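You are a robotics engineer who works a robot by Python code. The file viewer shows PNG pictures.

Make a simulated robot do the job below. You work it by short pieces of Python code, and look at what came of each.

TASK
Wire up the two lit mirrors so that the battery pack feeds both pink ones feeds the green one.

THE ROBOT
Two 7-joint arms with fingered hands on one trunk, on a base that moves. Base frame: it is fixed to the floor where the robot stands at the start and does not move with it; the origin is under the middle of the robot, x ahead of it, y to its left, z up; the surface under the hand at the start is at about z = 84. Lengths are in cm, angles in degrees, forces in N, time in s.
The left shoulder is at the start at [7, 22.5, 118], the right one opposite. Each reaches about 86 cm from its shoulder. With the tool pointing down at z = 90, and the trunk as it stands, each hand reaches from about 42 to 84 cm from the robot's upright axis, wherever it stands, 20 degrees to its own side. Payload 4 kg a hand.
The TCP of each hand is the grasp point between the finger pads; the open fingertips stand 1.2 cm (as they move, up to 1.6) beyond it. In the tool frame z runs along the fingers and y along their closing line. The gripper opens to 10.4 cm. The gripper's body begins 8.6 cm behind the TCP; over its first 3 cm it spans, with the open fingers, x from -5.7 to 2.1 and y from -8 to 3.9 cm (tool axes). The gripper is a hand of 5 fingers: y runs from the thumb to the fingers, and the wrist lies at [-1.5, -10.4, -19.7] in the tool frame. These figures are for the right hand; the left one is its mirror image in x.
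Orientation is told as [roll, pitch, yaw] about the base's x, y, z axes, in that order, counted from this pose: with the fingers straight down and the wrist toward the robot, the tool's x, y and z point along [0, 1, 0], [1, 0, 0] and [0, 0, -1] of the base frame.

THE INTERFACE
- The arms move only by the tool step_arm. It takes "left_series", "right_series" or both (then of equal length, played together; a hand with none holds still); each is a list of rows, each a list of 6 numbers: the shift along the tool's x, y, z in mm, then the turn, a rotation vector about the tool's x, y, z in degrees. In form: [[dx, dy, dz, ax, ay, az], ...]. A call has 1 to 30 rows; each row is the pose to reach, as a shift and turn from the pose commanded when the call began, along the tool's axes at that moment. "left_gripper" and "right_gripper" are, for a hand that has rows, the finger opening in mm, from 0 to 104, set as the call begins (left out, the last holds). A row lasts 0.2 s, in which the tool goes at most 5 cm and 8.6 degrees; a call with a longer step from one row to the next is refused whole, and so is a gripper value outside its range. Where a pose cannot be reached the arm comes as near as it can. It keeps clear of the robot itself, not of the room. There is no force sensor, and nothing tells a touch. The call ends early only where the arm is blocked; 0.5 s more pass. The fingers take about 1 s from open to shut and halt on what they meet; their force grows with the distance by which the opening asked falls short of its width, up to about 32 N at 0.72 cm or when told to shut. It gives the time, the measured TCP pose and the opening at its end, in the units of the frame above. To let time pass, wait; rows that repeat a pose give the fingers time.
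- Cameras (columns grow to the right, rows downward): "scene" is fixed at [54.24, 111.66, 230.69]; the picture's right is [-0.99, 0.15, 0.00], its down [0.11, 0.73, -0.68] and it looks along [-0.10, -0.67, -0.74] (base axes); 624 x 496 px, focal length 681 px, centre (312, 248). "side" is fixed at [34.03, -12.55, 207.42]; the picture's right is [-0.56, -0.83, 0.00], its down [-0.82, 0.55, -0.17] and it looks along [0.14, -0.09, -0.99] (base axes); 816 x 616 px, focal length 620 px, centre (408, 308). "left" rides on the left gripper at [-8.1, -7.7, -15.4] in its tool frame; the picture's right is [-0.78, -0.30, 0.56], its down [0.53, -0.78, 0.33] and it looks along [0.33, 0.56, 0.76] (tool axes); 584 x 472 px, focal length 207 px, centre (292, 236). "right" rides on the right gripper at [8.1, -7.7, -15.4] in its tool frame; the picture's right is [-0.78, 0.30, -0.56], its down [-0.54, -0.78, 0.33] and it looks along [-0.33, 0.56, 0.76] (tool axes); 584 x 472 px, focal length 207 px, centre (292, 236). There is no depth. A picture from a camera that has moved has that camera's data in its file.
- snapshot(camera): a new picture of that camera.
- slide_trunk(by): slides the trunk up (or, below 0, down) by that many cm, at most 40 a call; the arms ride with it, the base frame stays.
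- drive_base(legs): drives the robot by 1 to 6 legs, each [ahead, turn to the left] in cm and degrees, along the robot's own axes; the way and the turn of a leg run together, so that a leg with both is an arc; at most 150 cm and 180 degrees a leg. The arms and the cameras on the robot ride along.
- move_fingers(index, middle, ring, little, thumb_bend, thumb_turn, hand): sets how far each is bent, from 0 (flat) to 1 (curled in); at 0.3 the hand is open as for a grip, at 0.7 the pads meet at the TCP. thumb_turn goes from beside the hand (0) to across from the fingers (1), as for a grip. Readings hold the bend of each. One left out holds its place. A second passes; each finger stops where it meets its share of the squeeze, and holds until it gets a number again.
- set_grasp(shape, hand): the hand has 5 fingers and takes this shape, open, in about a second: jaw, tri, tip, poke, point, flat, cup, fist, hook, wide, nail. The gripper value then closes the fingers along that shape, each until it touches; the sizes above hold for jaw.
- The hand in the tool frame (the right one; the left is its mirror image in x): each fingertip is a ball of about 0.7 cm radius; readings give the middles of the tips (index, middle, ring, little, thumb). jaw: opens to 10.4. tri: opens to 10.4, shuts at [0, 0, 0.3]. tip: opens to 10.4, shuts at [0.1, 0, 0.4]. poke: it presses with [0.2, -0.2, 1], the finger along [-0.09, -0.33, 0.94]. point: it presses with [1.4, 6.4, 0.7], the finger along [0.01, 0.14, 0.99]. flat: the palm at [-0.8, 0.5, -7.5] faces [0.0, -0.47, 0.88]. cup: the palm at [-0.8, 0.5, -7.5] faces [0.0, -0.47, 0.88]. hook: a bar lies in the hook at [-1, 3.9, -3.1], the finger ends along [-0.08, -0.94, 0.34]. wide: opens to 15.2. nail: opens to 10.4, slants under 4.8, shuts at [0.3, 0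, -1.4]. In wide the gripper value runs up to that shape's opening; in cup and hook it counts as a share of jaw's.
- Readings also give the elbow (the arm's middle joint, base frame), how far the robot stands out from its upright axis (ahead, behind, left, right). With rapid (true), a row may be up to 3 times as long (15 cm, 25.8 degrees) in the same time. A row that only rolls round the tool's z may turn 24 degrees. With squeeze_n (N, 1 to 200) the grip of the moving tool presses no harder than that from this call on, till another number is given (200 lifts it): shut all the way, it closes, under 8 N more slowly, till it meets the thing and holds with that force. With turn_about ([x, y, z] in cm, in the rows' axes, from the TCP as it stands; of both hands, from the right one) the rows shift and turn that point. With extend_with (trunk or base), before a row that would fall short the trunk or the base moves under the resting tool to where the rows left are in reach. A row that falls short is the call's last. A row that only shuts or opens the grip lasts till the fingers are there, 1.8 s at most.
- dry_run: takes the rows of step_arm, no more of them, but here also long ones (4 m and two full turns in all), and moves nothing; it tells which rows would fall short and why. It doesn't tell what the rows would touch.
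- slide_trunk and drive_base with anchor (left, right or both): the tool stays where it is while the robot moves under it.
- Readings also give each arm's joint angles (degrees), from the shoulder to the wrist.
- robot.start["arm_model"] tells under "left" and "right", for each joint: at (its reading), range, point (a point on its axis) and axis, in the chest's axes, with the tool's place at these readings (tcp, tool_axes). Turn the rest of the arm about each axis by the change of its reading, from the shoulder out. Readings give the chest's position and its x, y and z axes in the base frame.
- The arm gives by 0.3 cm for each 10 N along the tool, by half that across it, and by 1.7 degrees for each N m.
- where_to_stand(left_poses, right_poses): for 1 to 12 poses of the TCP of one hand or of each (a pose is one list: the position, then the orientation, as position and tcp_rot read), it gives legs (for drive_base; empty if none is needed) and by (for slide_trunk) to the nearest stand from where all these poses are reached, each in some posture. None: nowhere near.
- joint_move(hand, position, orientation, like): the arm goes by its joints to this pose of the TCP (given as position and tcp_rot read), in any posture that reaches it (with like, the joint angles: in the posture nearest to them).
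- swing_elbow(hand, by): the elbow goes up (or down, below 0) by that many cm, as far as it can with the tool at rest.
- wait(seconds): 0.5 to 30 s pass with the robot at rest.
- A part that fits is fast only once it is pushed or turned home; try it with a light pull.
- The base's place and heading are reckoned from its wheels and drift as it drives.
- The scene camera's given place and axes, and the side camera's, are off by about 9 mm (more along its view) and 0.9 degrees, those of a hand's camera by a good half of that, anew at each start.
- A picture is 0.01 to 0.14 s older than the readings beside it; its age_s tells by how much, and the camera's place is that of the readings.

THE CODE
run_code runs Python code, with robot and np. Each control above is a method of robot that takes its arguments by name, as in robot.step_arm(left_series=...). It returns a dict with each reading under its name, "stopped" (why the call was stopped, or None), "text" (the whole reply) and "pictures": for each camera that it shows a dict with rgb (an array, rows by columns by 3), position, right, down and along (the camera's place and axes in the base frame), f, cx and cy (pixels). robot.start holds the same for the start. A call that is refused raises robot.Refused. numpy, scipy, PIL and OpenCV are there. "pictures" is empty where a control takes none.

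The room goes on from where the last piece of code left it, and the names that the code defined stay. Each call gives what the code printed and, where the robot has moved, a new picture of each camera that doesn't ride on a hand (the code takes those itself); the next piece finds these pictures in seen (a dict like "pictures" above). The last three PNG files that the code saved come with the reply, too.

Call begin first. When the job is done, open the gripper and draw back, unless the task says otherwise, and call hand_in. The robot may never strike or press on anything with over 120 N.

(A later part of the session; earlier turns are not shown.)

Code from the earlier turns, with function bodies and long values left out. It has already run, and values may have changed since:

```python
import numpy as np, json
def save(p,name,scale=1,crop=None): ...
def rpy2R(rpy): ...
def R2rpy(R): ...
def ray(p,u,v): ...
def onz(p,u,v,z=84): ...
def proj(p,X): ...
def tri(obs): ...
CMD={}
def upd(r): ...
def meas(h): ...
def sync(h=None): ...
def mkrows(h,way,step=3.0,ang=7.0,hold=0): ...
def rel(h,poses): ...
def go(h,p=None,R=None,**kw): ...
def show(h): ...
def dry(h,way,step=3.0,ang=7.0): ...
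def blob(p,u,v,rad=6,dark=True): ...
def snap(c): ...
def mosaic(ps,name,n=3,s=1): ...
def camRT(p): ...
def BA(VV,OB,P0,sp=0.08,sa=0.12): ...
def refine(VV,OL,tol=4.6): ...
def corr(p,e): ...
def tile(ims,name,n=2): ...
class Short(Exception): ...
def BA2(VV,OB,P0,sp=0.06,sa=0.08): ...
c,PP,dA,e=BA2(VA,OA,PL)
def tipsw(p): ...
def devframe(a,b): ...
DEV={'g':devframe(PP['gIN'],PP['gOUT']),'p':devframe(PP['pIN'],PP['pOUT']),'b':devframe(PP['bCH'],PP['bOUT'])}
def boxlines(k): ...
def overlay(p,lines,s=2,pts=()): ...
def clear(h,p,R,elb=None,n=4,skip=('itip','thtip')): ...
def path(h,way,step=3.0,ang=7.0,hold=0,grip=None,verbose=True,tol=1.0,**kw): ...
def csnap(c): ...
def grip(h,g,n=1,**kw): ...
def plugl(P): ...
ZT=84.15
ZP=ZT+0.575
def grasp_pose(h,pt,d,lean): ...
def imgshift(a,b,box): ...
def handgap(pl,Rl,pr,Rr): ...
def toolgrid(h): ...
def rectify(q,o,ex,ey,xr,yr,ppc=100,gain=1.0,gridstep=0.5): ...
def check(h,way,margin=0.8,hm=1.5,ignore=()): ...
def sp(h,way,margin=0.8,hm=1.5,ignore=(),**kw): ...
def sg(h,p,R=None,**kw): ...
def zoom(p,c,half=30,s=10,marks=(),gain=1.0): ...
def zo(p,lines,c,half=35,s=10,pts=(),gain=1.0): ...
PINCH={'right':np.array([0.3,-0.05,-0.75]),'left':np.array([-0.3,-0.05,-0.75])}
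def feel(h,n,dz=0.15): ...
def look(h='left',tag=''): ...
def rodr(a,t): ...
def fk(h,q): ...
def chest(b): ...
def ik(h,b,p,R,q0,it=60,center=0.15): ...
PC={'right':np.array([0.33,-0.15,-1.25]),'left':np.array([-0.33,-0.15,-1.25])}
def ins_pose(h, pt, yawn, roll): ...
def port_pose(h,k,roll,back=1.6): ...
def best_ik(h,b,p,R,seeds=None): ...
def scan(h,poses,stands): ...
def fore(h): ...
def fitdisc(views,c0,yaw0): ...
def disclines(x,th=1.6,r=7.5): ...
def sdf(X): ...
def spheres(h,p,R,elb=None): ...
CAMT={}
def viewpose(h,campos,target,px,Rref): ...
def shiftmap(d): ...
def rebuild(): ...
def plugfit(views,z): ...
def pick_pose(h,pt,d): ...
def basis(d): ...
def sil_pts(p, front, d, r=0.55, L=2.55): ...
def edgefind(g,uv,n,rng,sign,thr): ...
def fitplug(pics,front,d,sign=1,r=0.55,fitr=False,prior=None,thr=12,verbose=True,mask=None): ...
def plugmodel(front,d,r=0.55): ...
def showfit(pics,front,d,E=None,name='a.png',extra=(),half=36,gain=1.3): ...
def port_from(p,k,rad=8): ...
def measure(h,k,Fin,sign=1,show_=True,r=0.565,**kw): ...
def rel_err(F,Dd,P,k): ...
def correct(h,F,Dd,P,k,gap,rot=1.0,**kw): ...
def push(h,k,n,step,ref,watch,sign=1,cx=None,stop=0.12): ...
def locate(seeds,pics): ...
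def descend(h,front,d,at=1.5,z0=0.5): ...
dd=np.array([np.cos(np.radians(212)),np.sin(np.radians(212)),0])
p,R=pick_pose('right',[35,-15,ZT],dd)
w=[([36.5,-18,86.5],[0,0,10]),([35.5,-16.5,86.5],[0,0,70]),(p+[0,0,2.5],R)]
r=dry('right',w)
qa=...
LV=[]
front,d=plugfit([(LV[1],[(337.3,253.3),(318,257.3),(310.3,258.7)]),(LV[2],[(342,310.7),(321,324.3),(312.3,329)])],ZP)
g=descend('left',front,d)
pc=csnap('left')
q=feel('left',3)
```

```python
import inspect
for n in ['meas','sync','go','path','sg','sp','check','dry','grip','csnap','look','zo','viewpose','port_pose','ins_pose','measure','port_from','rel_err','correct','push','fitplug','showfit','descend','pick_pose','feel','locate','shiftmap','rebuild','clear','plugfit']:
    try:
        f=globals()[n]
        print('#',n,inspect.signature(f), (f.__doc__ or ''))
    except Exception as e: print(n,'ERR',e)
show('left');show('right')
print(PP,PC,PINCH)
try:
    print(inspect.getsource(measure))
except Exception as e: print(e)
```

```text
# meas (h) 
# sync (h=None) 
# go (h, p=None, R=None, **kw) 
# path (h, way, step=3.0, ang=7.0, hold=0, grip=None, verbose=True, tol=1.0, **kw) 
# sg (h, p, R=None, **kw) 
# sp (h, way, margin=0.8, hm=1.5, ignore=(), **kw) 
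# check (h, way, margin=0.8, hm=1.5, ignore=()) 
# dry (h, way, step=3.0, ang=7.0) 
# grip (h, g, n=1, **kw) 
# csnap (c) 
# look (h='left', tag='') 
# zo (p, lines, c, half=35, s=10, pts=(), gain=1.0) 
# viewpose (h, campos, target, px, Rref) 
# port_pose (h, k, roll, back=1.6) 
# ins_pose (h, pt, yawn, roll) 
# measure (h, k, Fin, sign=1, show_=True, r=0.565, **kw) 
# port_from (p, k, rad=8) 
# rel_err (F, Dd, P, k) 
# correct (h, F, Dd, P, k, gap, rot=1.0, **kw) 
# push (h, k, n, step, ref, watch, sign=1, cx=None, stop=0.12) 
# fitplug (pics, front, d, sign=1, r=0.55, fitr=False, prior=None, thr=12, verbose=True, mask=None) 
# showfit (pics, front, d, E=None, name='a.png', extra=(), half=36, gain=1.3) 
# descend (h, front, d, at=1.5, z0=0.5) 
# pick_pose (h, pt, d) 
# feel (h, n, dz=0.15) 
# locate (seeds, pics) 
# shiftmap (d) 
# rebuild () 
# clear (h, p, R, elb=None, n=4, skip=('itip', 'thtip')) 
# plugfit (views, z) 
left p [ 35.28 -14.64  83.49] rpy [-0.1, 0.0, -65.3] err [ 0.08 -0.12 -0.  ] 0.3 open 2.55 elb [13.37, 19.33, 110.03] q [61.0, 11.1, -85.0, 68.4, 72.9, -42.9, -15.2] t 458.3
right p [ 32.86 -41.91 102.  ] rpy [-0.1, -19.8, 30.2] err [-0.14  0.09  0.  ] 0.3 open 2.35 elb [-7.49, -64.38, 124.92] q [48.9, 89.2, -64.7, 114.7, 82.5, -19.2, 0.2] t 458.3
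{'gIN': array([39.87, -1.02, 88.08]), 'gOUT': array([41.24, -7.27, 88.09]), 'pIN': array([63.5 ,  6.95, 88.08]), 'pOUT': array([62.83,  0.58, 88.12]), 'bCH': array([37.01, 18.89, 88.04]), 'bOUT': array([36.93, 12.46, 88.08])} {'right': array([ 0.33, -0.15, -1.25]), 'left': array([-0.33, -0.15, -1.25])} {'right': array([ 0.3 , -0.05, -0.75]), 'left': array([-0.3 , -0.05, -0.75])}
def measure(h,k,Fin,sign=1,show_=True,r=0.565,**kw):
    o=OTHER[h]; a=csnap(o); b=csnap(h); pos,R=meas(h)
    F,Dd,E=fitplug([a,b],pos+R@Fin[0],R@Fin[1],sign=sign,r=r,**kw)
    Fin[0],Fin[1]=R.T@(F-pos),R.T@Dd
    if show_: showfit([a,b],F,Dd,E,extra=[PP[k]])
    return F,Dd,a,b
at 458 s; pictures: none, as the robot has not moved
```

```python
ims=[]
look('left','before')
grip('left',0,squeeze_n=5); grip('left',0,n=2)
look('left','shut')
go('left',CMD['left'][0]+[0,0,1.0],step=0.5,hold=1); look('left','1')
go('left',CMD['left'][0]+[0,0,2.0],step=0.8,hold=1); q=look('left','3')
tile(ims,'a.png',4)
```

```text
before 2.55 [-0.36, 1.97, -1.29] [-0.26, -2.09, -1.52] [0.71, 0.93, 0.95, 0.96, 0.5, 1.0]
0 open 0.81 idx [-0.39, 0.85, -1.35] th [-0.31, -1.38, -1.6] mid [0.83, -0.33, -4.87] [0.75, 0.94, 0.97, 0.97, 0.5, 1.0]
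0 open 0.68 idx [-0.39, 0.85, -1.35] th [-0.31, -1.28, -1.52] mid [0.77, -0.33, -5.45] [0.75, 0.98, 1.0, 1.0, 0.5, 1.0]
shut 0.68 [-0.39, 0.85, -1.35] [-0.31, -1.28, -1.52] [0.75, 0.98, 1.0, 1.0, 0.5, 1.0]
left p [ 35.24 -14.64  84.44] rpy [0.0, -0.1, -65.3] err [ 0.04 -0.12 -0.05] 0.3 open 0.68 elb [13.6, 19.6, 110.46] q [61.7, 11.6, -84.7, 70.0, 72.6, -43.8, -14.0] t 460.9
1 0.68 [-0.39, 0.85, -1.35] [-0.31, -1.28, -1.52] [0.75, 1.0, 1.0, 1.0, 0.5, 1.0]
left p [ 35.22 -14.61  86.46] rpy [0.0, 0.0, -65.3] err [ 0.02 -0.09 -0.03] 0.3 open 0.68 elb [13.9, 19.76, 111.29] q [63.2, 12.5, -84.0, 72.5, 72.4, -45.8, -12.1] t 461.9
3 0.68 [-0.39, 0.85, -1.35] [-0.31, -1.28, -1.52] [0.75, 1.0, 1.0, 1.0, 0.5, 1.0]
at 462 s; pictures: scene, side, a.png
```

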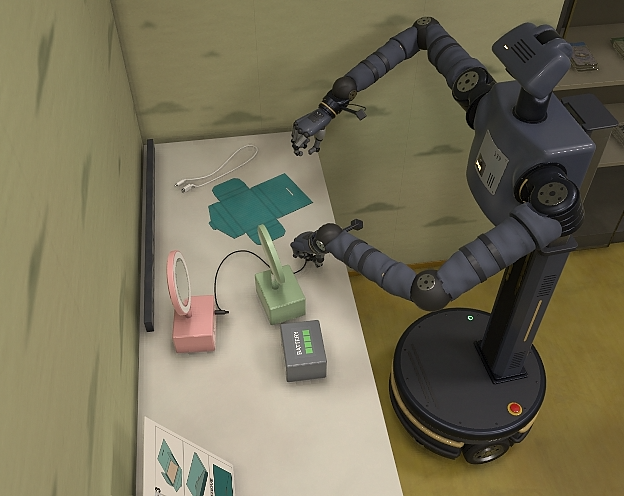

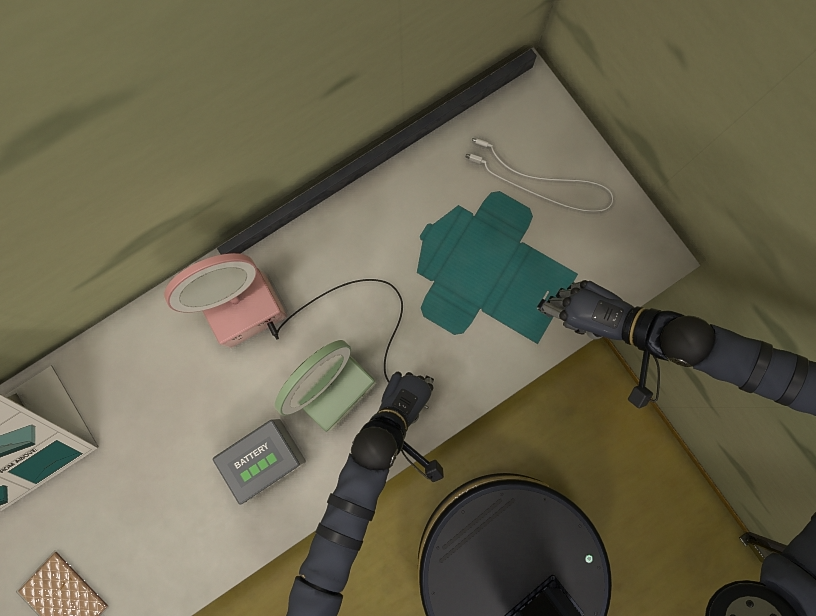

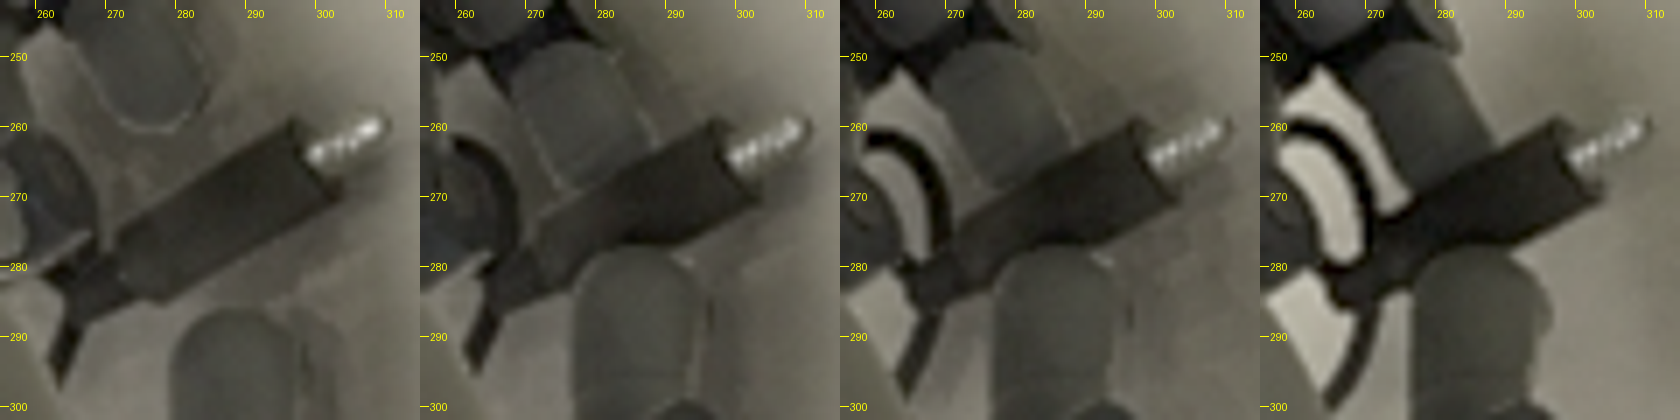

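```python
grip('left',0,squeeze_n=8)
pI,RI=port_pose('left','gIN',-60,back=3.3); print(pI,R2rpy(RI))
way=[([33,-14,94],[0,0,-65]),([31,-13,95],[0,0,-10]),([30,-10,95],[0,15,45]),([30.5,-6,94],[0,40,85]),(pI+[-3,-0.6,3],RI),(pI,RI)]
for i in range(1,len(way)+1): print(check('left',way[:i]))
dry('left',way)
print(clear('left',pI,RI,n=6))
```

```text
0 open 0.59 idx [-0.41, 0.9, -1.28] th [-0.26, -1.29, -1.54] mid [0.79, -0.2, -5.82] [0.75, 1.0, 1.0, 1.0, 0.5, 1.0]
[36.54 -2.78 87.33] [ -0.    60.   102.31]
((4.0, 'gbox', 'l'), (np.float64(21.9), 'i1', 'i2'), np.True_)
((4.0, 'gbox', 'l'), (np.float64(17.1), 'cam', 'cam'), np.True_)
((4.0, 'gbox', 'l'), (np.float64(16.8), 'cam', 'cam'), np.True_)
((4.0, 'gbox', 'l'), (np.float64(16.8), 'cam', 'cam'), np.True_)
((2.7, 'gdisc', 'cam'), (np.float64(16.8), 'cam', 'cam'), np.True_)
((0.6, 'table', 'i2'), (np.float64(16.8), 'cam', 'cam'), False)
every row is in reach
left fingertips at the last pose, as now bent (base frame): [[36.6, -1.2, 87.1], [34.7, 1.8, 90.3], [32.9, 1.9, 90.9], [31.7, 2.0, 91.3], [36.6, -2.0, 89.2]]
[(0.6, 'table', 'i2'), (2.2, 'gdisc', 'cam'), (2.3, 'gbox', 'th1'), (2.9, 'bbox', 'palm2'), (8.3, 'gstem', 'th2'), (21.1, 'pbox', 'cam')]
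at 462 s; pictures: scene, side
```

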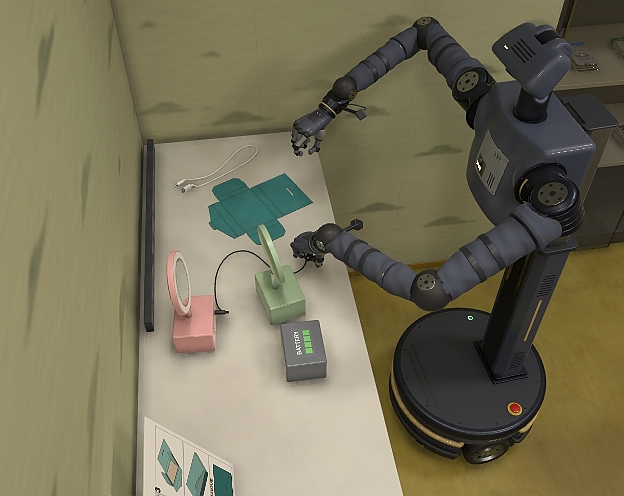

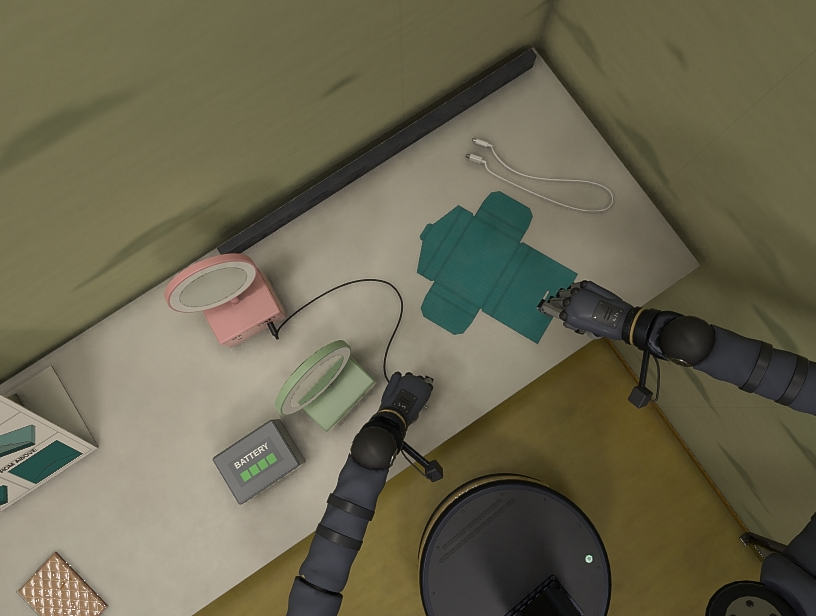

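```python
for roll in (-45,-50,-55,-60,-65,-70):
    for back in (3.3,1.6,1.2):
        p,R=port_pose('left','gIN',roll,back=back); print(roll,back,clear('left',p,R,n=5), (p+R@CAMT['left'][0]).round(1))
```

```text
-45 3.3 [(-1.5, 'gdisc', 'cam'), (1.5, 'table', 'i2'), (2.2, 'gbox', 'palmI'), (3.8, 'bbox', 'palmI'), (7.0, 'gstem', 'cam')] [ 43.5   4.5 103.2]
-45 1.6 [(-2.1, 'gdisc', 'cam'), (0.7, 'gbox', 'th2'), (1.5, 'table', 'i2'), (3.3, 'bbox', 'palmI'), (6.4, 'gstem', 'th2')] [ 45.1   4.9 103.2]
-45 1.2 [(-2.1, 'gdisc', 'cam'), (0.4, 'gbox', 'th2'), (1.5, 'table', 'i2'), (3.2, 'bbox', 'palmI'), (6.0, 'gstem', 'th2')] [ 45.5   5.  103.2]
-50 3.3 [(-0.5, 'gdisc', 'cam'), (1.2, 'table', 'i2'), (2.3, 'gbox', 'i2'), (3.5, 'bbox', 'palmI'), (7.9, 'gstem', 'cam')] [ 43.2   5.8 102.8]
-50 1.6 [(-0.7, 'gdisc', 'cam'), (0.8, 'gbox', 'i2'), (1.2, 'table', 'i2'), (2.9, 'bbox', 'palm2'), (6.5, 'gstem', 'th2')] [ 44.9   6.1 102.8]
-50 1.2 [(-0.7, 'gdisc', 'cam'), (0.4, 'gbox', 'i2'), (1.2, 'table', 'i2'), (2.7, 'bbox', 'palm2'), (6.1, 'gstem', 'th2')] [ 45.2   6.2 102.8]
-55 3.3 [(0.9, 'gdisc', 'cam'), (0.9, 'table', 'i2'), (2.3, 'gbox', 'i2'), (3.3, 'bbox', 'palmI'), (8.2, 'gstem', 'th2')] [ 42.9   7.  102.2]
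-55 1.6 [(0.7, 'gbox', 'i2'), (0.8, 'gdisc', 'cam'), (0.9, 'table', 'i2'), (2.3, 'bbox', 'palm2'), (6.6, 'gstem', 'th2')] [ 44.6   7.4 102.2]
-55 1.2 [(0.3, 'gbox', 'i2'), (0.8, 'gdisc', 'cam'), (0.9, 'table', 'i2'), (2.1, 'bbox', 'palm2'), (6.2, 'gstem', 'th2')] [ 45.    7.5 102.2]
-60 3.3 [(0.6, 'table', 'i2'), (2.2, 'gdisc', 'cam'), (2.3, 'gbox', 'th1'), (2.9, 'bbox', 'palm2'), (8.3, 'gstem', 'th2')] [ 42.7   8.2 101.5]
-60 1.6 [(0.6, 'gbox', 'i2'), (0.6, 'table', 'i2'), (1.8, 'bbox', 'palm2'), (2.2, 'gdisc', 'cam'), (6.7, 'gstem', 'th2')] [ 44.3   8.5 101.5]
-60 1.2 [(0.2, 'gbox', 'i2'), (0.6, 'table', 'i2'), (1.6, 'bbox', 'palm2'), (2.2, 'gdisc', 'cam'), (6.3, 'gstem', 'th2')] [ 44.7   8.6 101.5]
-65 3.3 [(0.3, 'table', 'i2'), (2.2, 'gbox', 'th1'), (2.5, 'bbox', 'palm2'), (3.6, 'gdisc', 'cam'), (8.4, 'gstem', 'th2')] [ 42.4   9.3 100.7]
-65 1.6 [(0.3, 'table', 'i2'), (0.6, 'gbox', 'i2'), (1.3, 'bbox', 'palm2'), (3.5, 'gdisc', 'cam'), (6.8, 'gstem', 'th2')] [ 44.1   9.7 100.7]
-65 1.2 [(0.2, 'gbox', 'i2'), (0.3, 'table', 'i2'), (1.1, 'bbox', 'palm2'), (3.5, 'gdisc', 'cam'), (6.4, 'gstem', 'th2')] [ 44.5   9.7 100.7]
-70 3.3 [(0.0, 'table', 'i2'), (2.2, 'gbox', 'th1'), (2.3, 'bbox', 'palm2'), (4.9, 'gdisc', 'cam'), (8.5, 'gstem', 'th2')] [42.2 10.3 99.8]
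-70 1.6 [(0.0, 'table', 'i2'), (0.5, 'gbox', 'i2'), (1.0, 'bbox', 'palm2'), (4.9, 'gdisc', 'cam'), (6.9, 'gstem', 'th2')] [43.9 10.7 99.8]
-70 1.2 [(0.0, 'table', 'i2'), (0.1, 'gbox', 'i2'), (0.8, 'bbox', 'palm2'), (4.9, 'gdisc', 'cam'), (6.6, 'gstem', 'th2')] [44.3 10.8 99.8]
at 462 s; pictures: none, as the robot has not moved
```

```python
ims=[]
sp('left',way[:2],step=2.0); look('left','a')
sp('left',way[2:4],step=2.0); look('left','b')
sp('left',way[4:5],step=1.5); q=look('left','c')
tile(ims,'a.png',3); save(q,'b.png',2)
```

```text
left p [ 30.99 -13.16  94.89] rpy [0.0, -0.2, -9.8] err [-0.01 -0.16 -0.11] 0.3 open 0.6 elb [14.14, 20.3, 111.64] q [64.0, 12.9, -81.1, 100.4, 30.7, -83.8, 70.2] t 465.4
a 0.6 [-0.41, 0.9, -1.28] [-0.28, -1.34, -1.59] [0.75, 1.0, 1.0, 1.0, 0.5, 1.0]
left p [30.45 -5.9  93.96] rpy [-0.2, 40.0, 84.7] err [-0.05  0.1  -0.04] 0.2 open 0.57 elb [12.54, 24.86, 112.1] q [62.9, 21.0, -70.9, 91.4, 66.4, -95.9, 145.5] t 468.9
b 0.57 [-0.41, 0.9, -1.28] [-0.28, -1.34, -1.59] [0.75, 1.0, 1.0, 1.0, 0.5, 1.0]
left p [33.44 -3.41 90.25] rpy [0.2, 60.0, 102.7] err [-0.1  -0.03 -0.08] 0.2 open 0.57 elb [7.03, 29.32, 107.55] q [49.8, 29.8, -61.2, 90.9, 67.8, -75.8, 148.3] t 470.2
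c 0.57 [-0.41, 0.9, -1.28] [-0.28, -1.34, -1.59] [0.75, 1.0, 1.0, 1.0, 0.5, 1.0]
at 470 s; pictures: scene, side, a.png, b.png
```

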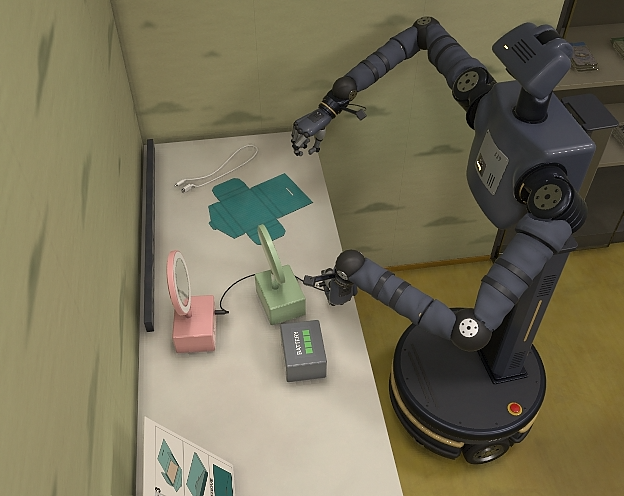

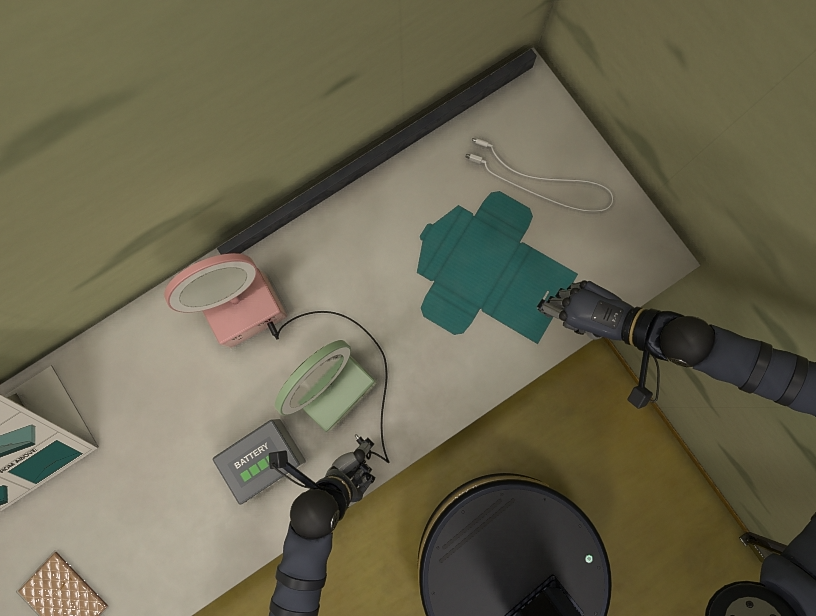

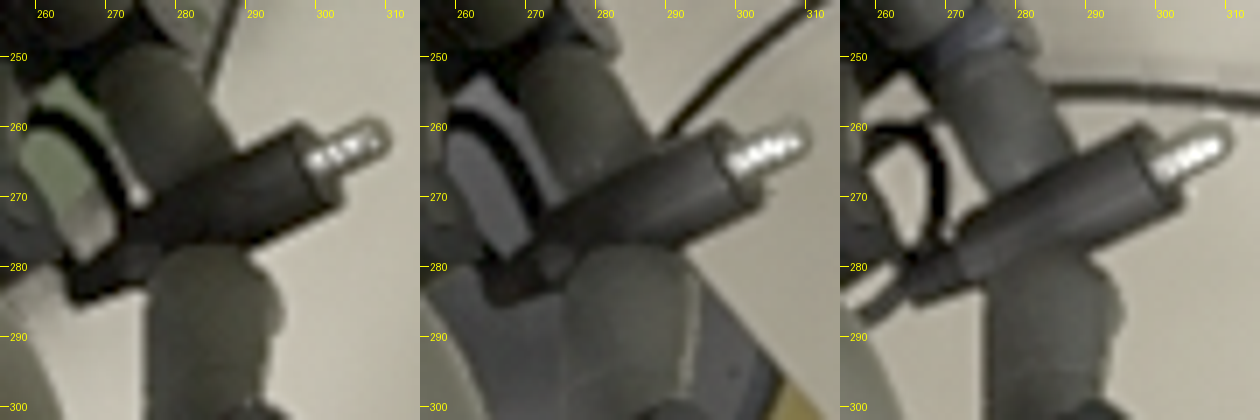

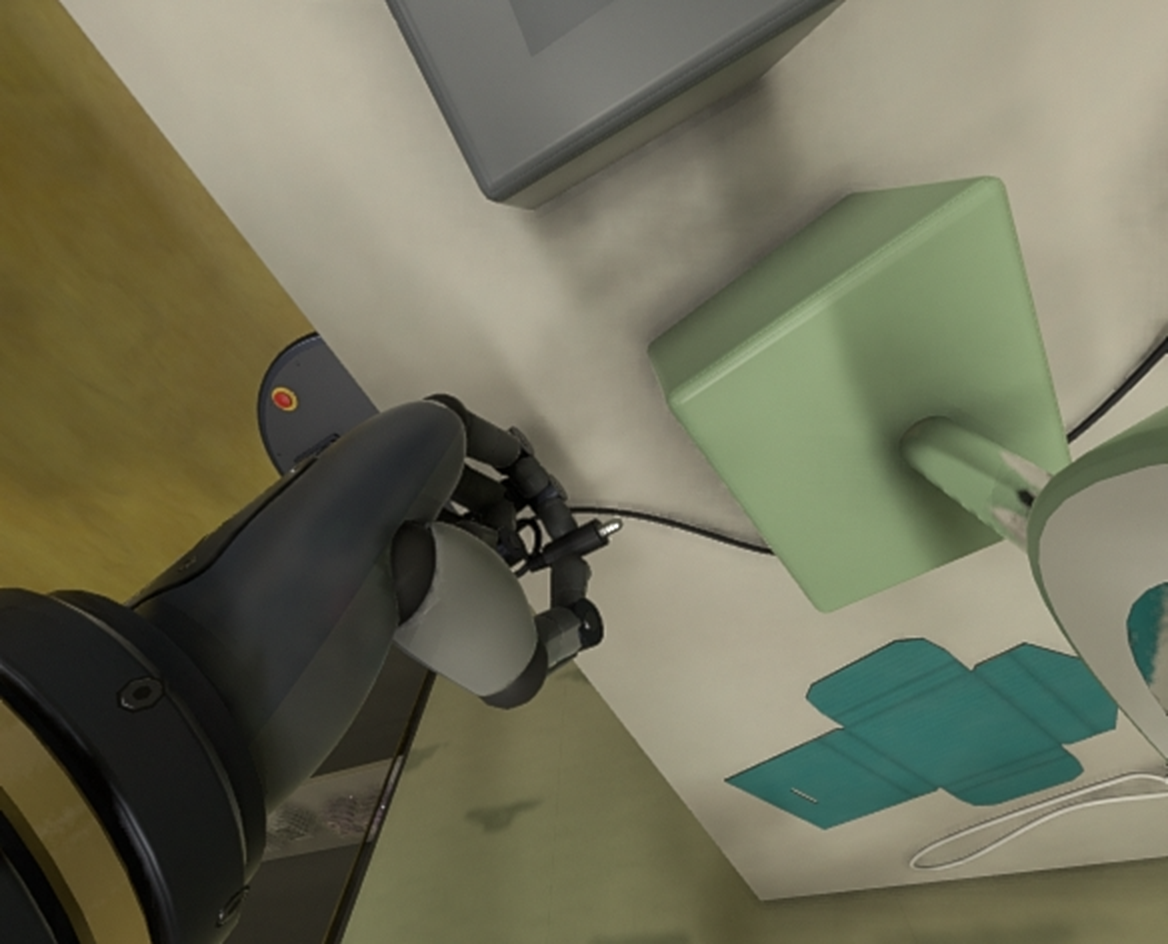

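```python
Rd=DEV['g'][1]
for off in ([-11.5,-17.5,8.5],[-10,-14,7],[-9,-12,6]):
  cam=PP['gIN']+Rd@np.array(off)
  for px in ((145,250),(145,330),(145,160),(200,120)):
    for Rref in ([0,-20,30],[0,-60,30],[0,-80,0]):
        p,R=viewpose('right',cam,PP['gIN']-2*Rd[:,0],px,Rref)
        c=clear('right',p,R,n=1); hg=handgap(pI,RI,p,R)
        print(off,px,Rref,p.round(1),R2rpy(R).round(0),c,round(hg[0],1))
```

```text
[-11.5, -17.5, 8.5] (145, 250) [0, -20, 30] [ 46.4 -11.1  89. ] [ 33. -40.  29.] [(2.4, 'gbox', 'i2')] 11.5
[-11.5, -17.5, 8.5] (145, 250) [0, -60, 30] [46.9 -9.9 92. ] [ 15. -49.  49.] [(2.3, 'gdisc', 'i2')] 11.1
[-11.5, -17.5, 8.5] (145, 250) [0, -80, 0] [46.8 -9.7 92.5] [ 11. -50.  53.] [(1.7, 'gdisc', 'i2')] 11.0
[-11.5, -17.5, 8.5] (145, 330) [0, -20, 30] [46.8 -9.6 92.7] [ 54. -49.  14.] [(1.9, 'gbox', 'th2')] 10.3
[-11.5, -17.5, 8.5] (145, 330) [0, -60, 30] [46.2 -8.3 95.1] [ 40. -59.  31.] [(0.3, 'gdisc', 'i2')] 9.6
[-11.5, -17.5, 8.5] (145, 330) [0, -80, 0] [46.5 -8.7 94.4] [ 45. -57.  25.] [(1.1, 'gdisc', 'i2')] 9.8
[-11.5, -17.5, 8.5] (145, 160) [0, -20, 30] [ 46.  -14.4  85.6] [ 15. -27.  39.] [(1.2, 'table', 'th2')] 13.9
[-11.5, -17.5, 8.5] (145, 160) [0, -60, 30] [ 47.9 -13.2  89.6] [ -4. -35.  57.] [(2.9, 'gbox', 'i2')] 12.9
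[-11.5, -17.5, 8.5] (145, 160) [0, -80, 0] [ 48.3 -12.4  91.7] [-16. -37.  68.] [(2.8, 'gdisc', 'i1')] 12.3
[-11.5, -17.5, 8.5] (200, 120) [0, -20, 30] [ 44.2 -14.7  83.5] [ 10. -16.  50.] [(0.1, 'table', 'th2')] 12.3
[-11.5, -17.5, 8.5] (200, 120) [0, -60, 30] [ 46.8 -13.9  87. ] [ -9. -21.  64.] [(1.5, 'gbox', 'i2')] 11.6
[-11.5, -17.5, 8.5] (200, 120) [0, -80, 0] [ 48.  -12.9  90.1] [-24. -22.  76.] [(1.6, 'gbox', 'i2')] 10.8
[-10, -14, 7] (145, 250) [0, -20, 30] [47.4 -7.7 87.5] [ 32. -41.  29.] [(-0.6, 'gbox', 'i2')] 9.9
[-10, -14, 7] (145, 250) [0, -60, 30] [47.8 -6.5 90.5] [ 14. -49.  48.] [(0.1, 'gbox', 'th2')] 9.7
[-10, -14, 7] (145, 250) [0, -80, 0] [47.8 -6.3 90.9] [ 11. -50.  52.] [(-0.1, 'gbox', 'th2')] 9.6
[-10, -14, 7] (145, 330) [0, -20, 30] [47.7 -6.1 91.2] [ 53. -49.  14.] [(-1.4, 'gbox', 'th2')] 8.3
[-10, -14, 7] (145, 330) [0, -60, 30] [47.2 -4.9 93.6] [ 39. -59.  31.] [(-1.4, 'gbox', 'th2')] 7.9
[-10, -14, 7] (145, 330) [0, -80, 0] [47.4 -5.2 92.9] [ 44. -57.  25.] [(-1.8, 'gbox', 'th2')] 8.2
[-10, -14, 7] (145, 160) [0, -20, 30] [ 46.9 -11.   84.2] [ 14. -27.  38.] [(-0.2, 'table', 'th2')] 11.8
[-10, -14, 7] (145, 160) [0, -60, 30] [48.8 -9.8 88.1] [ -5. -35.  56.] [(-0.0, 'gbox', 'i2')] 10.7
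[-10, -14, 7] (145, 160) [0, -80, 0] [49.2 -9.  90.1] [-16. -36.  67.] [(1.3, 'gdisc', 'i1')] 10.2
[-10, -14, 7] (200, 120) [0, -20, 30] [ 45.1 -11.3  82. ] [  9. -16.  50.] [(-1.4, 'table', 'th2')] 10.4
[-10, -14, 7] (200, 120) [0, -60, 30] [ 47.6 -10.6  85.4] [ -9. -21.  63.] [(-1.7, 'gbox', 'i2')] 9.5
[-10, -14, 7] (200, 120) [0, -80, 0] [48.8 -9.5 88.5] [-24. -22.  75.] [(-0.4, 'gbox', 'i2')] 8.7
[-9, -12, 6] (145, 250) [0, -20, 30] [48.  -5.6 86.6] [ 32. -41.  29.] [(-1.5, 'gbox', 'i2')] 9.1
[-9, -12, 6] (145, 250) [0, -60, 30] [48.4 -4.4 89.5] [ 14. -49.  48.] [(-1.9, 'gbox', 'th2')] 8.9
[-9, -12, 6] (145, 250) [0, -80, 0] [48.4 -4.2 89.9] [ 11. -50.  51.] [(-2.0, 'gbox', 'th2')] 8.7
[-9, -12, 6] (145, 330) [0, -20, 30] [48.4 -4.  90.3] [ 53. -50.  13.] [(-3.3, 'gbox', 'th2')] 7.6
[-9, -12, 6] (145, 330) [0, -60, 30] [47.8 -2.8 92.6] [ 39. -60.  31.] [(-2.3, 'gbox', 'th2')] 7.4
[-9, -12, 6] (145, 330) [0, -80, 0] [48.1 -3.2 91.9] [ 44. -57.  24.] [(-2.9, 'gbox', 'th2')] 7.5
[-9, -12, 6] (145, 160) [0, -20, 30] [47.6 -8.9 83.2] [ 14. -27.  38.] [(-1.4, 'gbox', 'i2')] 10.5
[-9, -12, 6] (145, 160) [0, -60, 30] [49.4 -7.8 87.1] [ -5. -35.  56.] [(-1.0, 'gbox', 'i2')] 9.6
[-9, -12, 6] (145, 160) [0, -80, 0] [49.8 -7.  89.2] [-16. -37.  66.] [(0.8, 'gbox', 'mt')] 9.0
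[-9, -12, 6] (200, 120) [0, -20, 30] [45.7 -9.2 81.1] [  9. -16.  49.] [(-2.3, 'table', 'th2')] 9.3
[-9, -12, 6] (200, 120) [0, -60, 30] [48.3 -8.5 84.5] [ -9. -21.  62.] [(-3.5, 'gbox', 'i2')] 8.6
[-9, -12, 6] (200, 120) [0, -80, 0] [49.4 -7.5 87.5] [-24. -22.  74.] [(-1.4, 'gbox', 'i2')] 7.7
at 470 s; pictures: none, as the robot has not moved
```

```python
res=[]
for off in ([-11.5,-17.5,8.5],[-11,-15,7],[-12,-13,7],[-13,-15,8]):
  cam=PP['gIN']+Rd@np.array(off)
  for px in ((145,250),(100,250),(100,190),(70,250),(120,160),(100,300)):
    for Rref in ([0,-20,30],[0,-60,30],[0,-40,10]):
        p,R=viewpose('right',cam,PP['gIN']-2*Rd[:,0],px,Rref)
        c=clear('right',p,R,n=1,skip=()) if False else clear('right',p,R,n=1); hg=handgap(pI,RI,p,R)
        if c[0][0]>3.3: print(off,px,Rref,p.round(1),R2rpy(R).round(0),c,round(hg[0],1))
```

```text
[-11.5, -17.5, 8.5] (100, 190) [0, -60, 30] [ 48.7 -13.3  91.6] [ -0. -44.  51.] [(4.5, 'gdisc', 'i1')] 14.3
[-11.5, -17.5, 8.5] (70, 250) [0, -60, 30] [ 48.9 -12.6  93.6] [ 12. -54.  41.] [(3.6, 'gdisc', 'i2')] 14.0
[-11.5, -17.5, 8.5] (120, 160) [0, -60, 30] [ 48.5 -13.8  90.4] [ -5. -38.  55.] [(4.1, 'gbox', 'i2')] 13.9
[-11.5, -17.5, 8.5] (100, 300) [0, -20, 30] [ 47.9 -12.1  91. ] [ 44. -46.  14.] [(4.3, 'gbox', 'th2')] 12.8
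[-11.5, -17.5, 8.5] (100, 300) [0, -40, 10] [ 47.8 -12.4  90.2] [ 46. -43.  11.] [(3.9, 'table', 'th2')] 12.8
[-13, -15, 8] (100, 250) [0, -20, 30] [ 46.9 -12.8  89.7] [ 28. -44.  19.] [(3.6, 'table', 'th2')] 12.6
[-13, -15, 8] (100, 190) [0, -60, 30] [ 47.6 -13.3  91.5] [ -3. -45.  46.] [(4.4, 'gdisc', 'i2')] 13.4
[-13, -15, 8] (70, 250) [0, -20, 30] [ 47.3 -14.1  89.8] [ 27. -45.  15.] [(3.7, 'table', 'th2')] 13.6
[-13, -15, 8] (70, 250) [0, -40, 10] [ 47.2 -14.2  89.4] [ 29. -44.  14.] [(3.4, 'table', 'th2')] 13.6
[-13, -15, 8] (120, 160) [0, -60, 30] [ 47.4 -13.8  90.3] [ -7. -38.  49.] [(3.8, 'gbox', 'i2')] 13.0
[-13, -15, 8] (100, 300) [0, -40, 10] [ 47.  -12.1  90.7] [ 43. -47.   7.] [(3.5, 'gbox', 'th2')] 11.7
at 470 s; pictures: none, as the robot has not moved
```

```python
cam=PP['gIN']+Rd@np.array([-12,-16,8])
pv,Rv=viewpose('right',cam,PP['gIN']-2*Rd[:,0],(105,185),[0,-60,30]); print(pv,R2rpy(Rv),cam,clear('right',pv,Rv))
wv=[([43,-26,100],Rv),(pv+[-1,-4,2],Rv),(pv,Rv)]
print(check('right',wv)); r=dry('right',wv)
```

```text
[ 48.28 -12.9   91.07] [ -2.18 -43.39  49.18] [ 31.56 -19.21  96.08] [(4.2, 'gdisc', 'i1'), (4.3, 'gbox', 'i2'), (5.2, 'table', 'th2'), (7.6, 'gstem', 'i2')]
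((4.2, 'gdisc', 'i1'), (np.float64(14.0), 'th2', 'cam'), np.True_)
every row is in reach
right fingertips at the last pose, as now bent (base frame): [[48.4, -12.1, 93.4], [46.4, -15.9, 94.2], [47.1, -17.5, 94.7], [47.5, -18.7, 95.1], [46.3, -14.4, 90.8]]
at 470 s; pictures: scene, side
```

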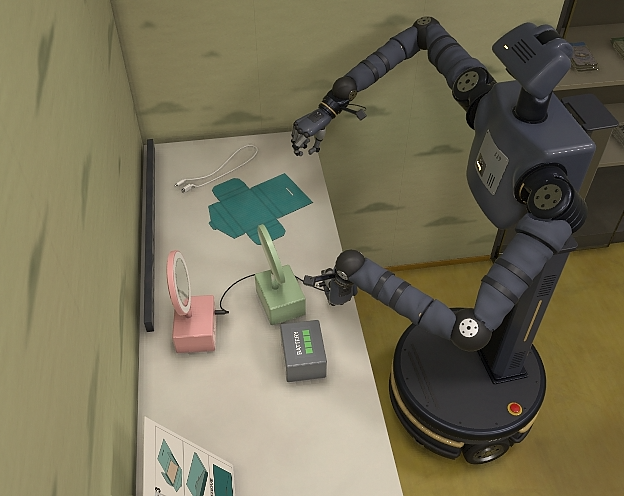

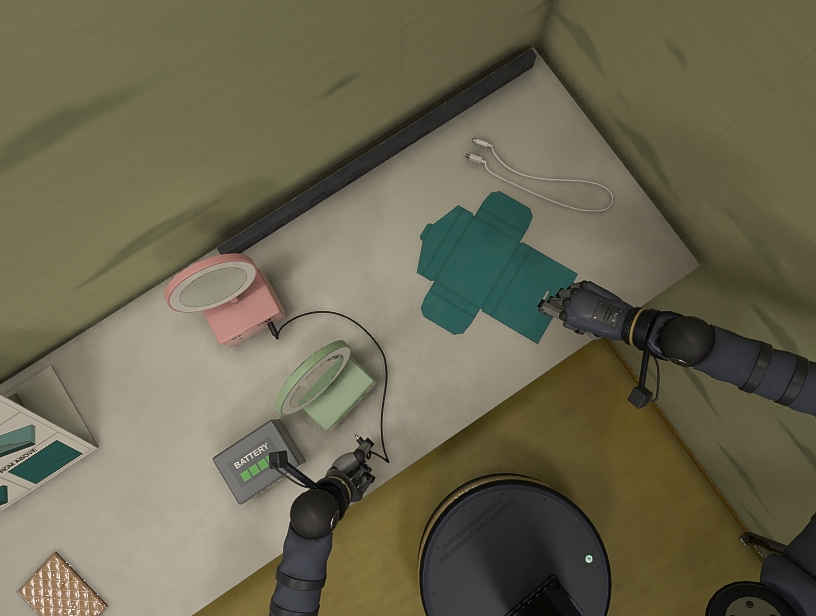

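```python
sp('right',wv[:1],step=3); sp('right',wv[1:],step=2,hold=1)
show('left')
a=csnap('right'); overlay(a,[],2,[PP['gIN'],PP['gOUT']]).save('b.png')
zo(a,[],PP['gIN'],45,10,pts=[PP['gIN'],PP['gOUT']]).save('a.png')
```

```text
right p [ 43.05 -25.89 100.08] rpy [-1.9, -43.1, 49.0] err [0.05 0.11 0.08] 0.4 open 2.35 elb [2.3, -56.51, 108.89] q [33.2, 53.2, -42.8, 93.4, 121.7, -18.6, -65.1] t 472.0
right p [ 48.12 -12.72  91.09] rpy [-2.0, -43.1, 48.9] err [-0.16  0.18  0.02] 0.4 open 2.35 elb [7.91, -44.2, 102.53] q [36.9, 26.7, -46.4, 71.3, 114.2, -16.2, -74.4] t 474.5
left p [33.51 -3.38 90.3 ] rpy [0.0, 59.9, 102.6] err [-0.03 -0.   -0.03] 0.3 open 0.57 elb [7.2, 29.53, 107.17] q [49.9, 29.8, -61.3, 90.9, 67.7, -75.8, 148.3] t 474.5
at 474 s; pictures: scene, side, b.png, a.png
```

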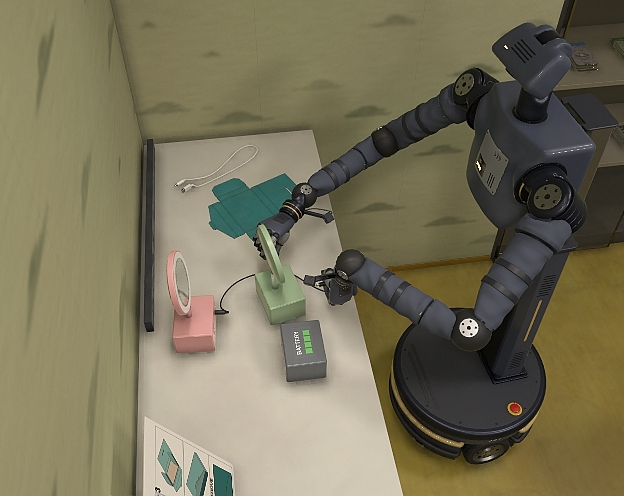

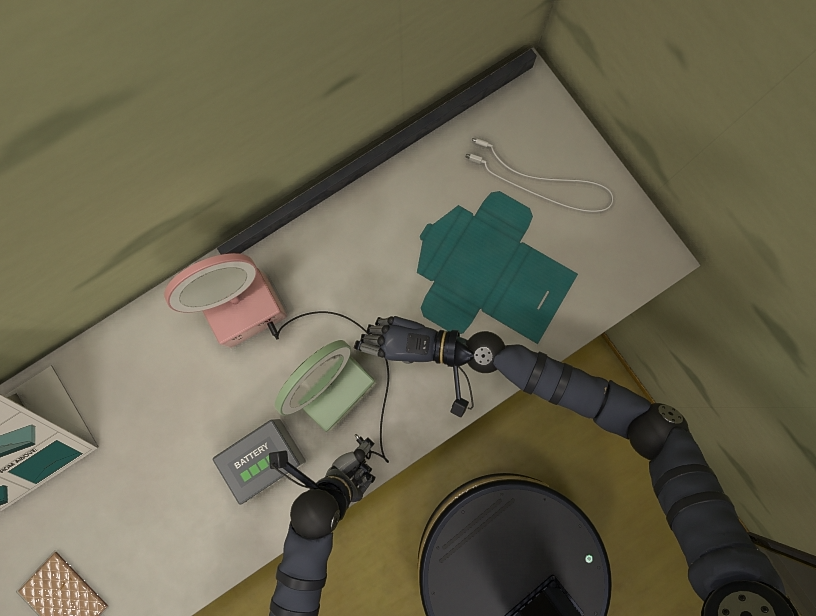

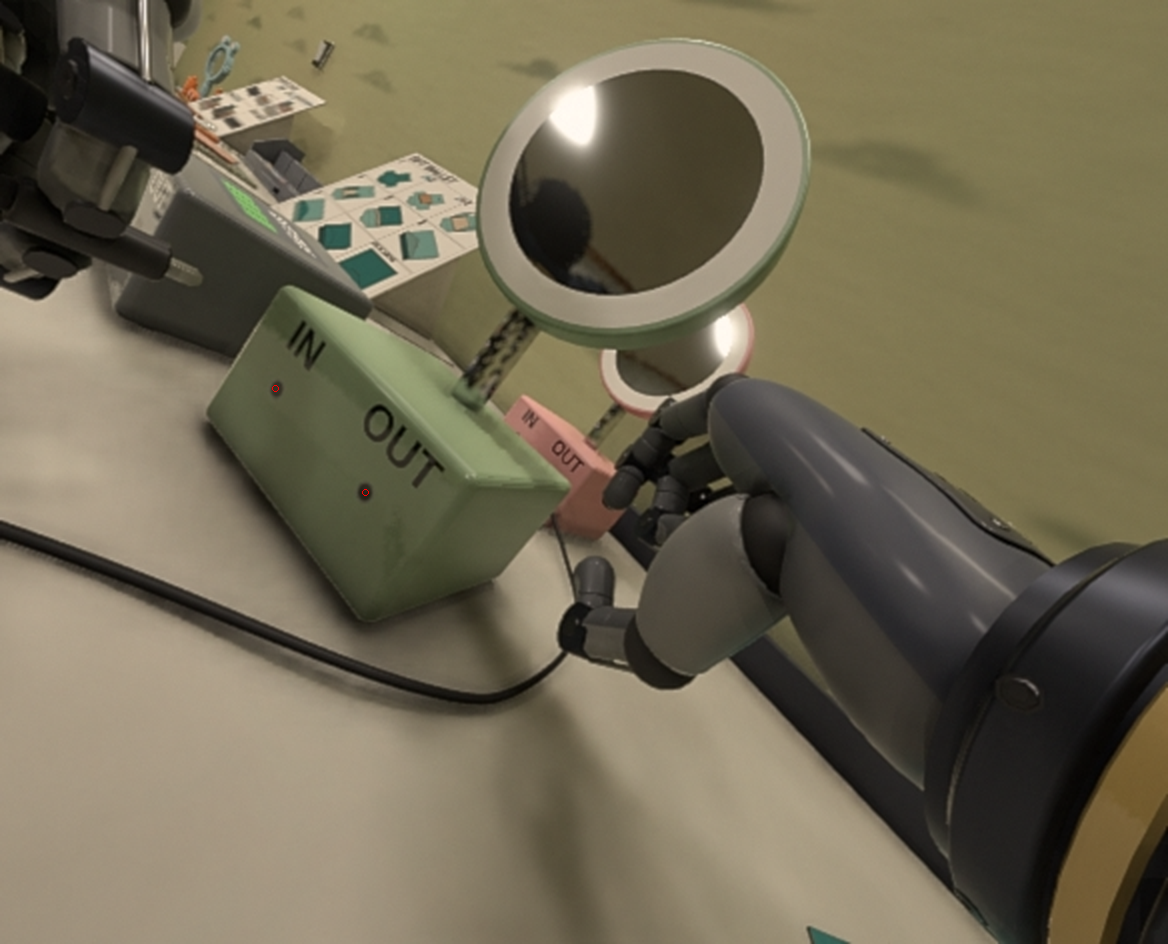

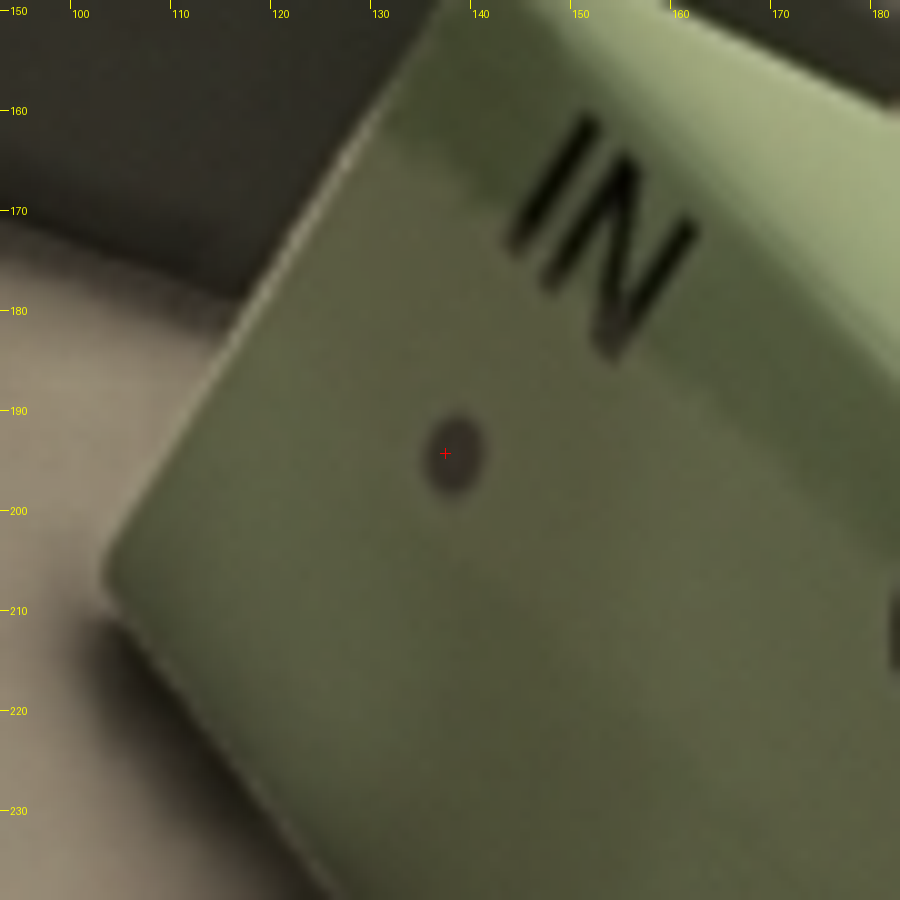

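```python
ref=a
sp('left',[(pI+[-1,-0.2,1.0],RI),(pI+[0,0,0.2],RI)],step=1.0,hold=2,margin=0.4)
h='left';k='gIN'
Fin=[PC[h]+[-1.65,0,0],np.array([-1.,0,0])]
F,Dd,a,b=measure(h,k,Fin)
P,bb=port_from(a,k); print(P,P-PP[k],bb,Fin)
rel_err(F,Dd,P,k)
```

```text
left p [36.46 -2.98 87.54] rpy [0.0, 59.9, 102.6] err [-0.08 -0.2   0.01] 0.3 open 0.57 elb [7.94, 27.49, 107.1] q [50.1, 26.1, -61.3, 80.3, 68.0, -73.0, 141.3] t 475.9
front [37.67 -2.71 88.83] yaw -23.4 pitch 10.7 r 0.565 n [19, 12] med px 0.17
[39.89 -1.1  88.14] [ 0.02 -0.08  0.06] [138.54 194.24] [array([-1.24, -1.12, -0.64]), array([-0.79, -0.45,  0.41])]
tip rel port (axial,left,up) [-1.72 -1.68  0.88] yaw err -35.7 pitch 10.7
at 476 s; pictures: scene, side, a.png
```

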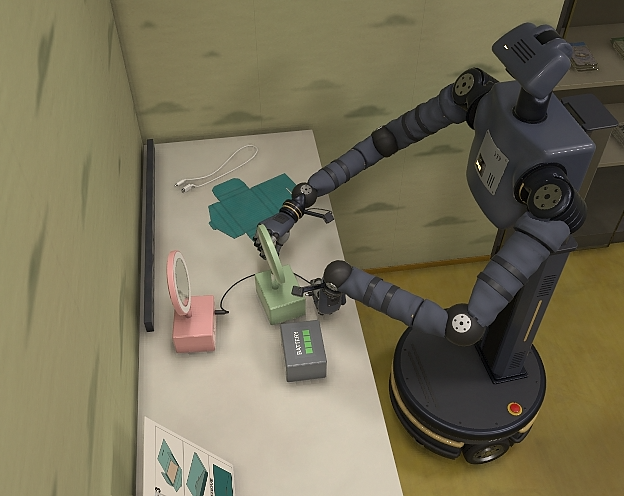

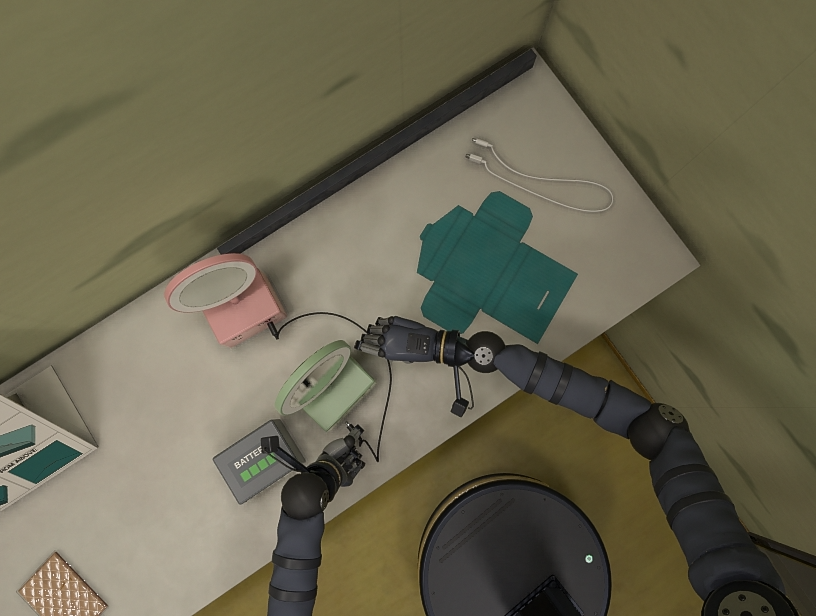

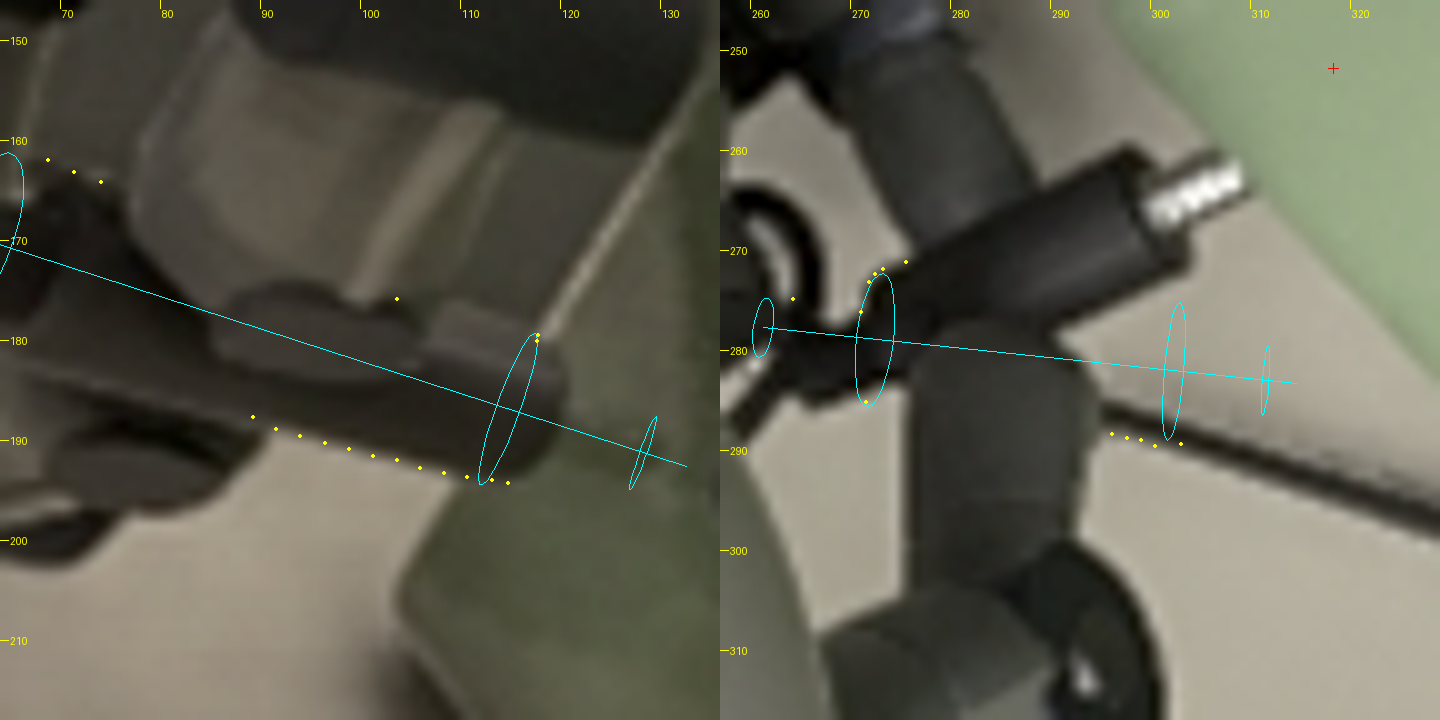

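```python
F0,e=tri([(a,116.8,186.6),(b,300.5,265.8)]); pos,R=meas(h); print(F0,e,R.T@(F0-pos))
D0=R@np.array([-1.,0,0])
showfit([a,b],F0,D0,extra=[PP[k]],gain=1.8)
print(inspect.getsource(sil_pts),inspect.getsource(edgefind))
```

```text
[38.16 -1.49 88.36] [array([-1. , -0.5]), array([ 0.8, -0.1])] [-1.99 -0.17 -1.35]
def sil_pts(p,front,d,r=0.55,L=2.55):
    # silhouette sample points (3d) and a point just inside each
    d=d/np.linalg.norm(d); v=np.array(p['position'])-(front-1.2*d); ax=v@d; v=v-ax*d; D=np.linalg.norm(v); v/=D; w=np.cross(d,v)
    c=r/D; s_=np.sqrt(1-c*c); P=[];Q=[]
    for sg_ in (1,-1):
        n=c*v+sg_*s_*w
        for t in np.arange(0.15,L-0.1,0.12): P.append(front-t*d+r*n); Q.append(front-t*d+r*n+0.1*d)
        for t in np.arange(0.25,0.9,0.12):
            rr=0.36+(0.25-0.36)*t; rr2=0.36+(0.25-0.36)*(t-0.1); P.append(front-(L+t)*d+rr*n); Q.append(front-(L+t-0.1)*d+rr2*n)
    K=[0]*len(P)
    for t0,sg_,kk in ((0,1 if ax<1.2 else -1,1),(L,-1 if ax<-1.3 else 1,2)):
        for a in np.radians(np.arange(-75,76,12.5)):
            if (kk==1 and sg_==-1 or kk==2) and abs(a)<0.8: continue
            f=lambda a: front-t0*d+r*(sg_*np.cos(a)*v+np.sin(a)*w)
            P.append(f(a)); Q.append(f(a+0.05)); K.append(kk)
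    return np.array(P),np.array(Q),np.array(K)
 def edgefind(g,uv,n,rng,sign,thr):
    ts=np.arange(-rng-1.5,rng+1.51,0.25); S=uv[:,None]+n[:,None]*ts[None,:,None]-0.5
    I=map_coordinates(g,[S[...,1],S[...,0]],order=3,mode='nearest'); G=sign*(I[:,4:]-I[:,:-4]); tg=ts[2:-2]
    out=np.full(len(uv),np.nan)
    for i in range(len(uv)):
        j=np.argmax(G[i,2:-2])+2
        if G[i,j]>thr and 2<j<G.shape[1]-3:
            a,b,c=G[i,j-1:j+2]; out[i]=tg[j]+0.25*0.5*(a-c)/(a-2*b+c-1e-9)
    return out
at 476 s; pictures: a.png
```

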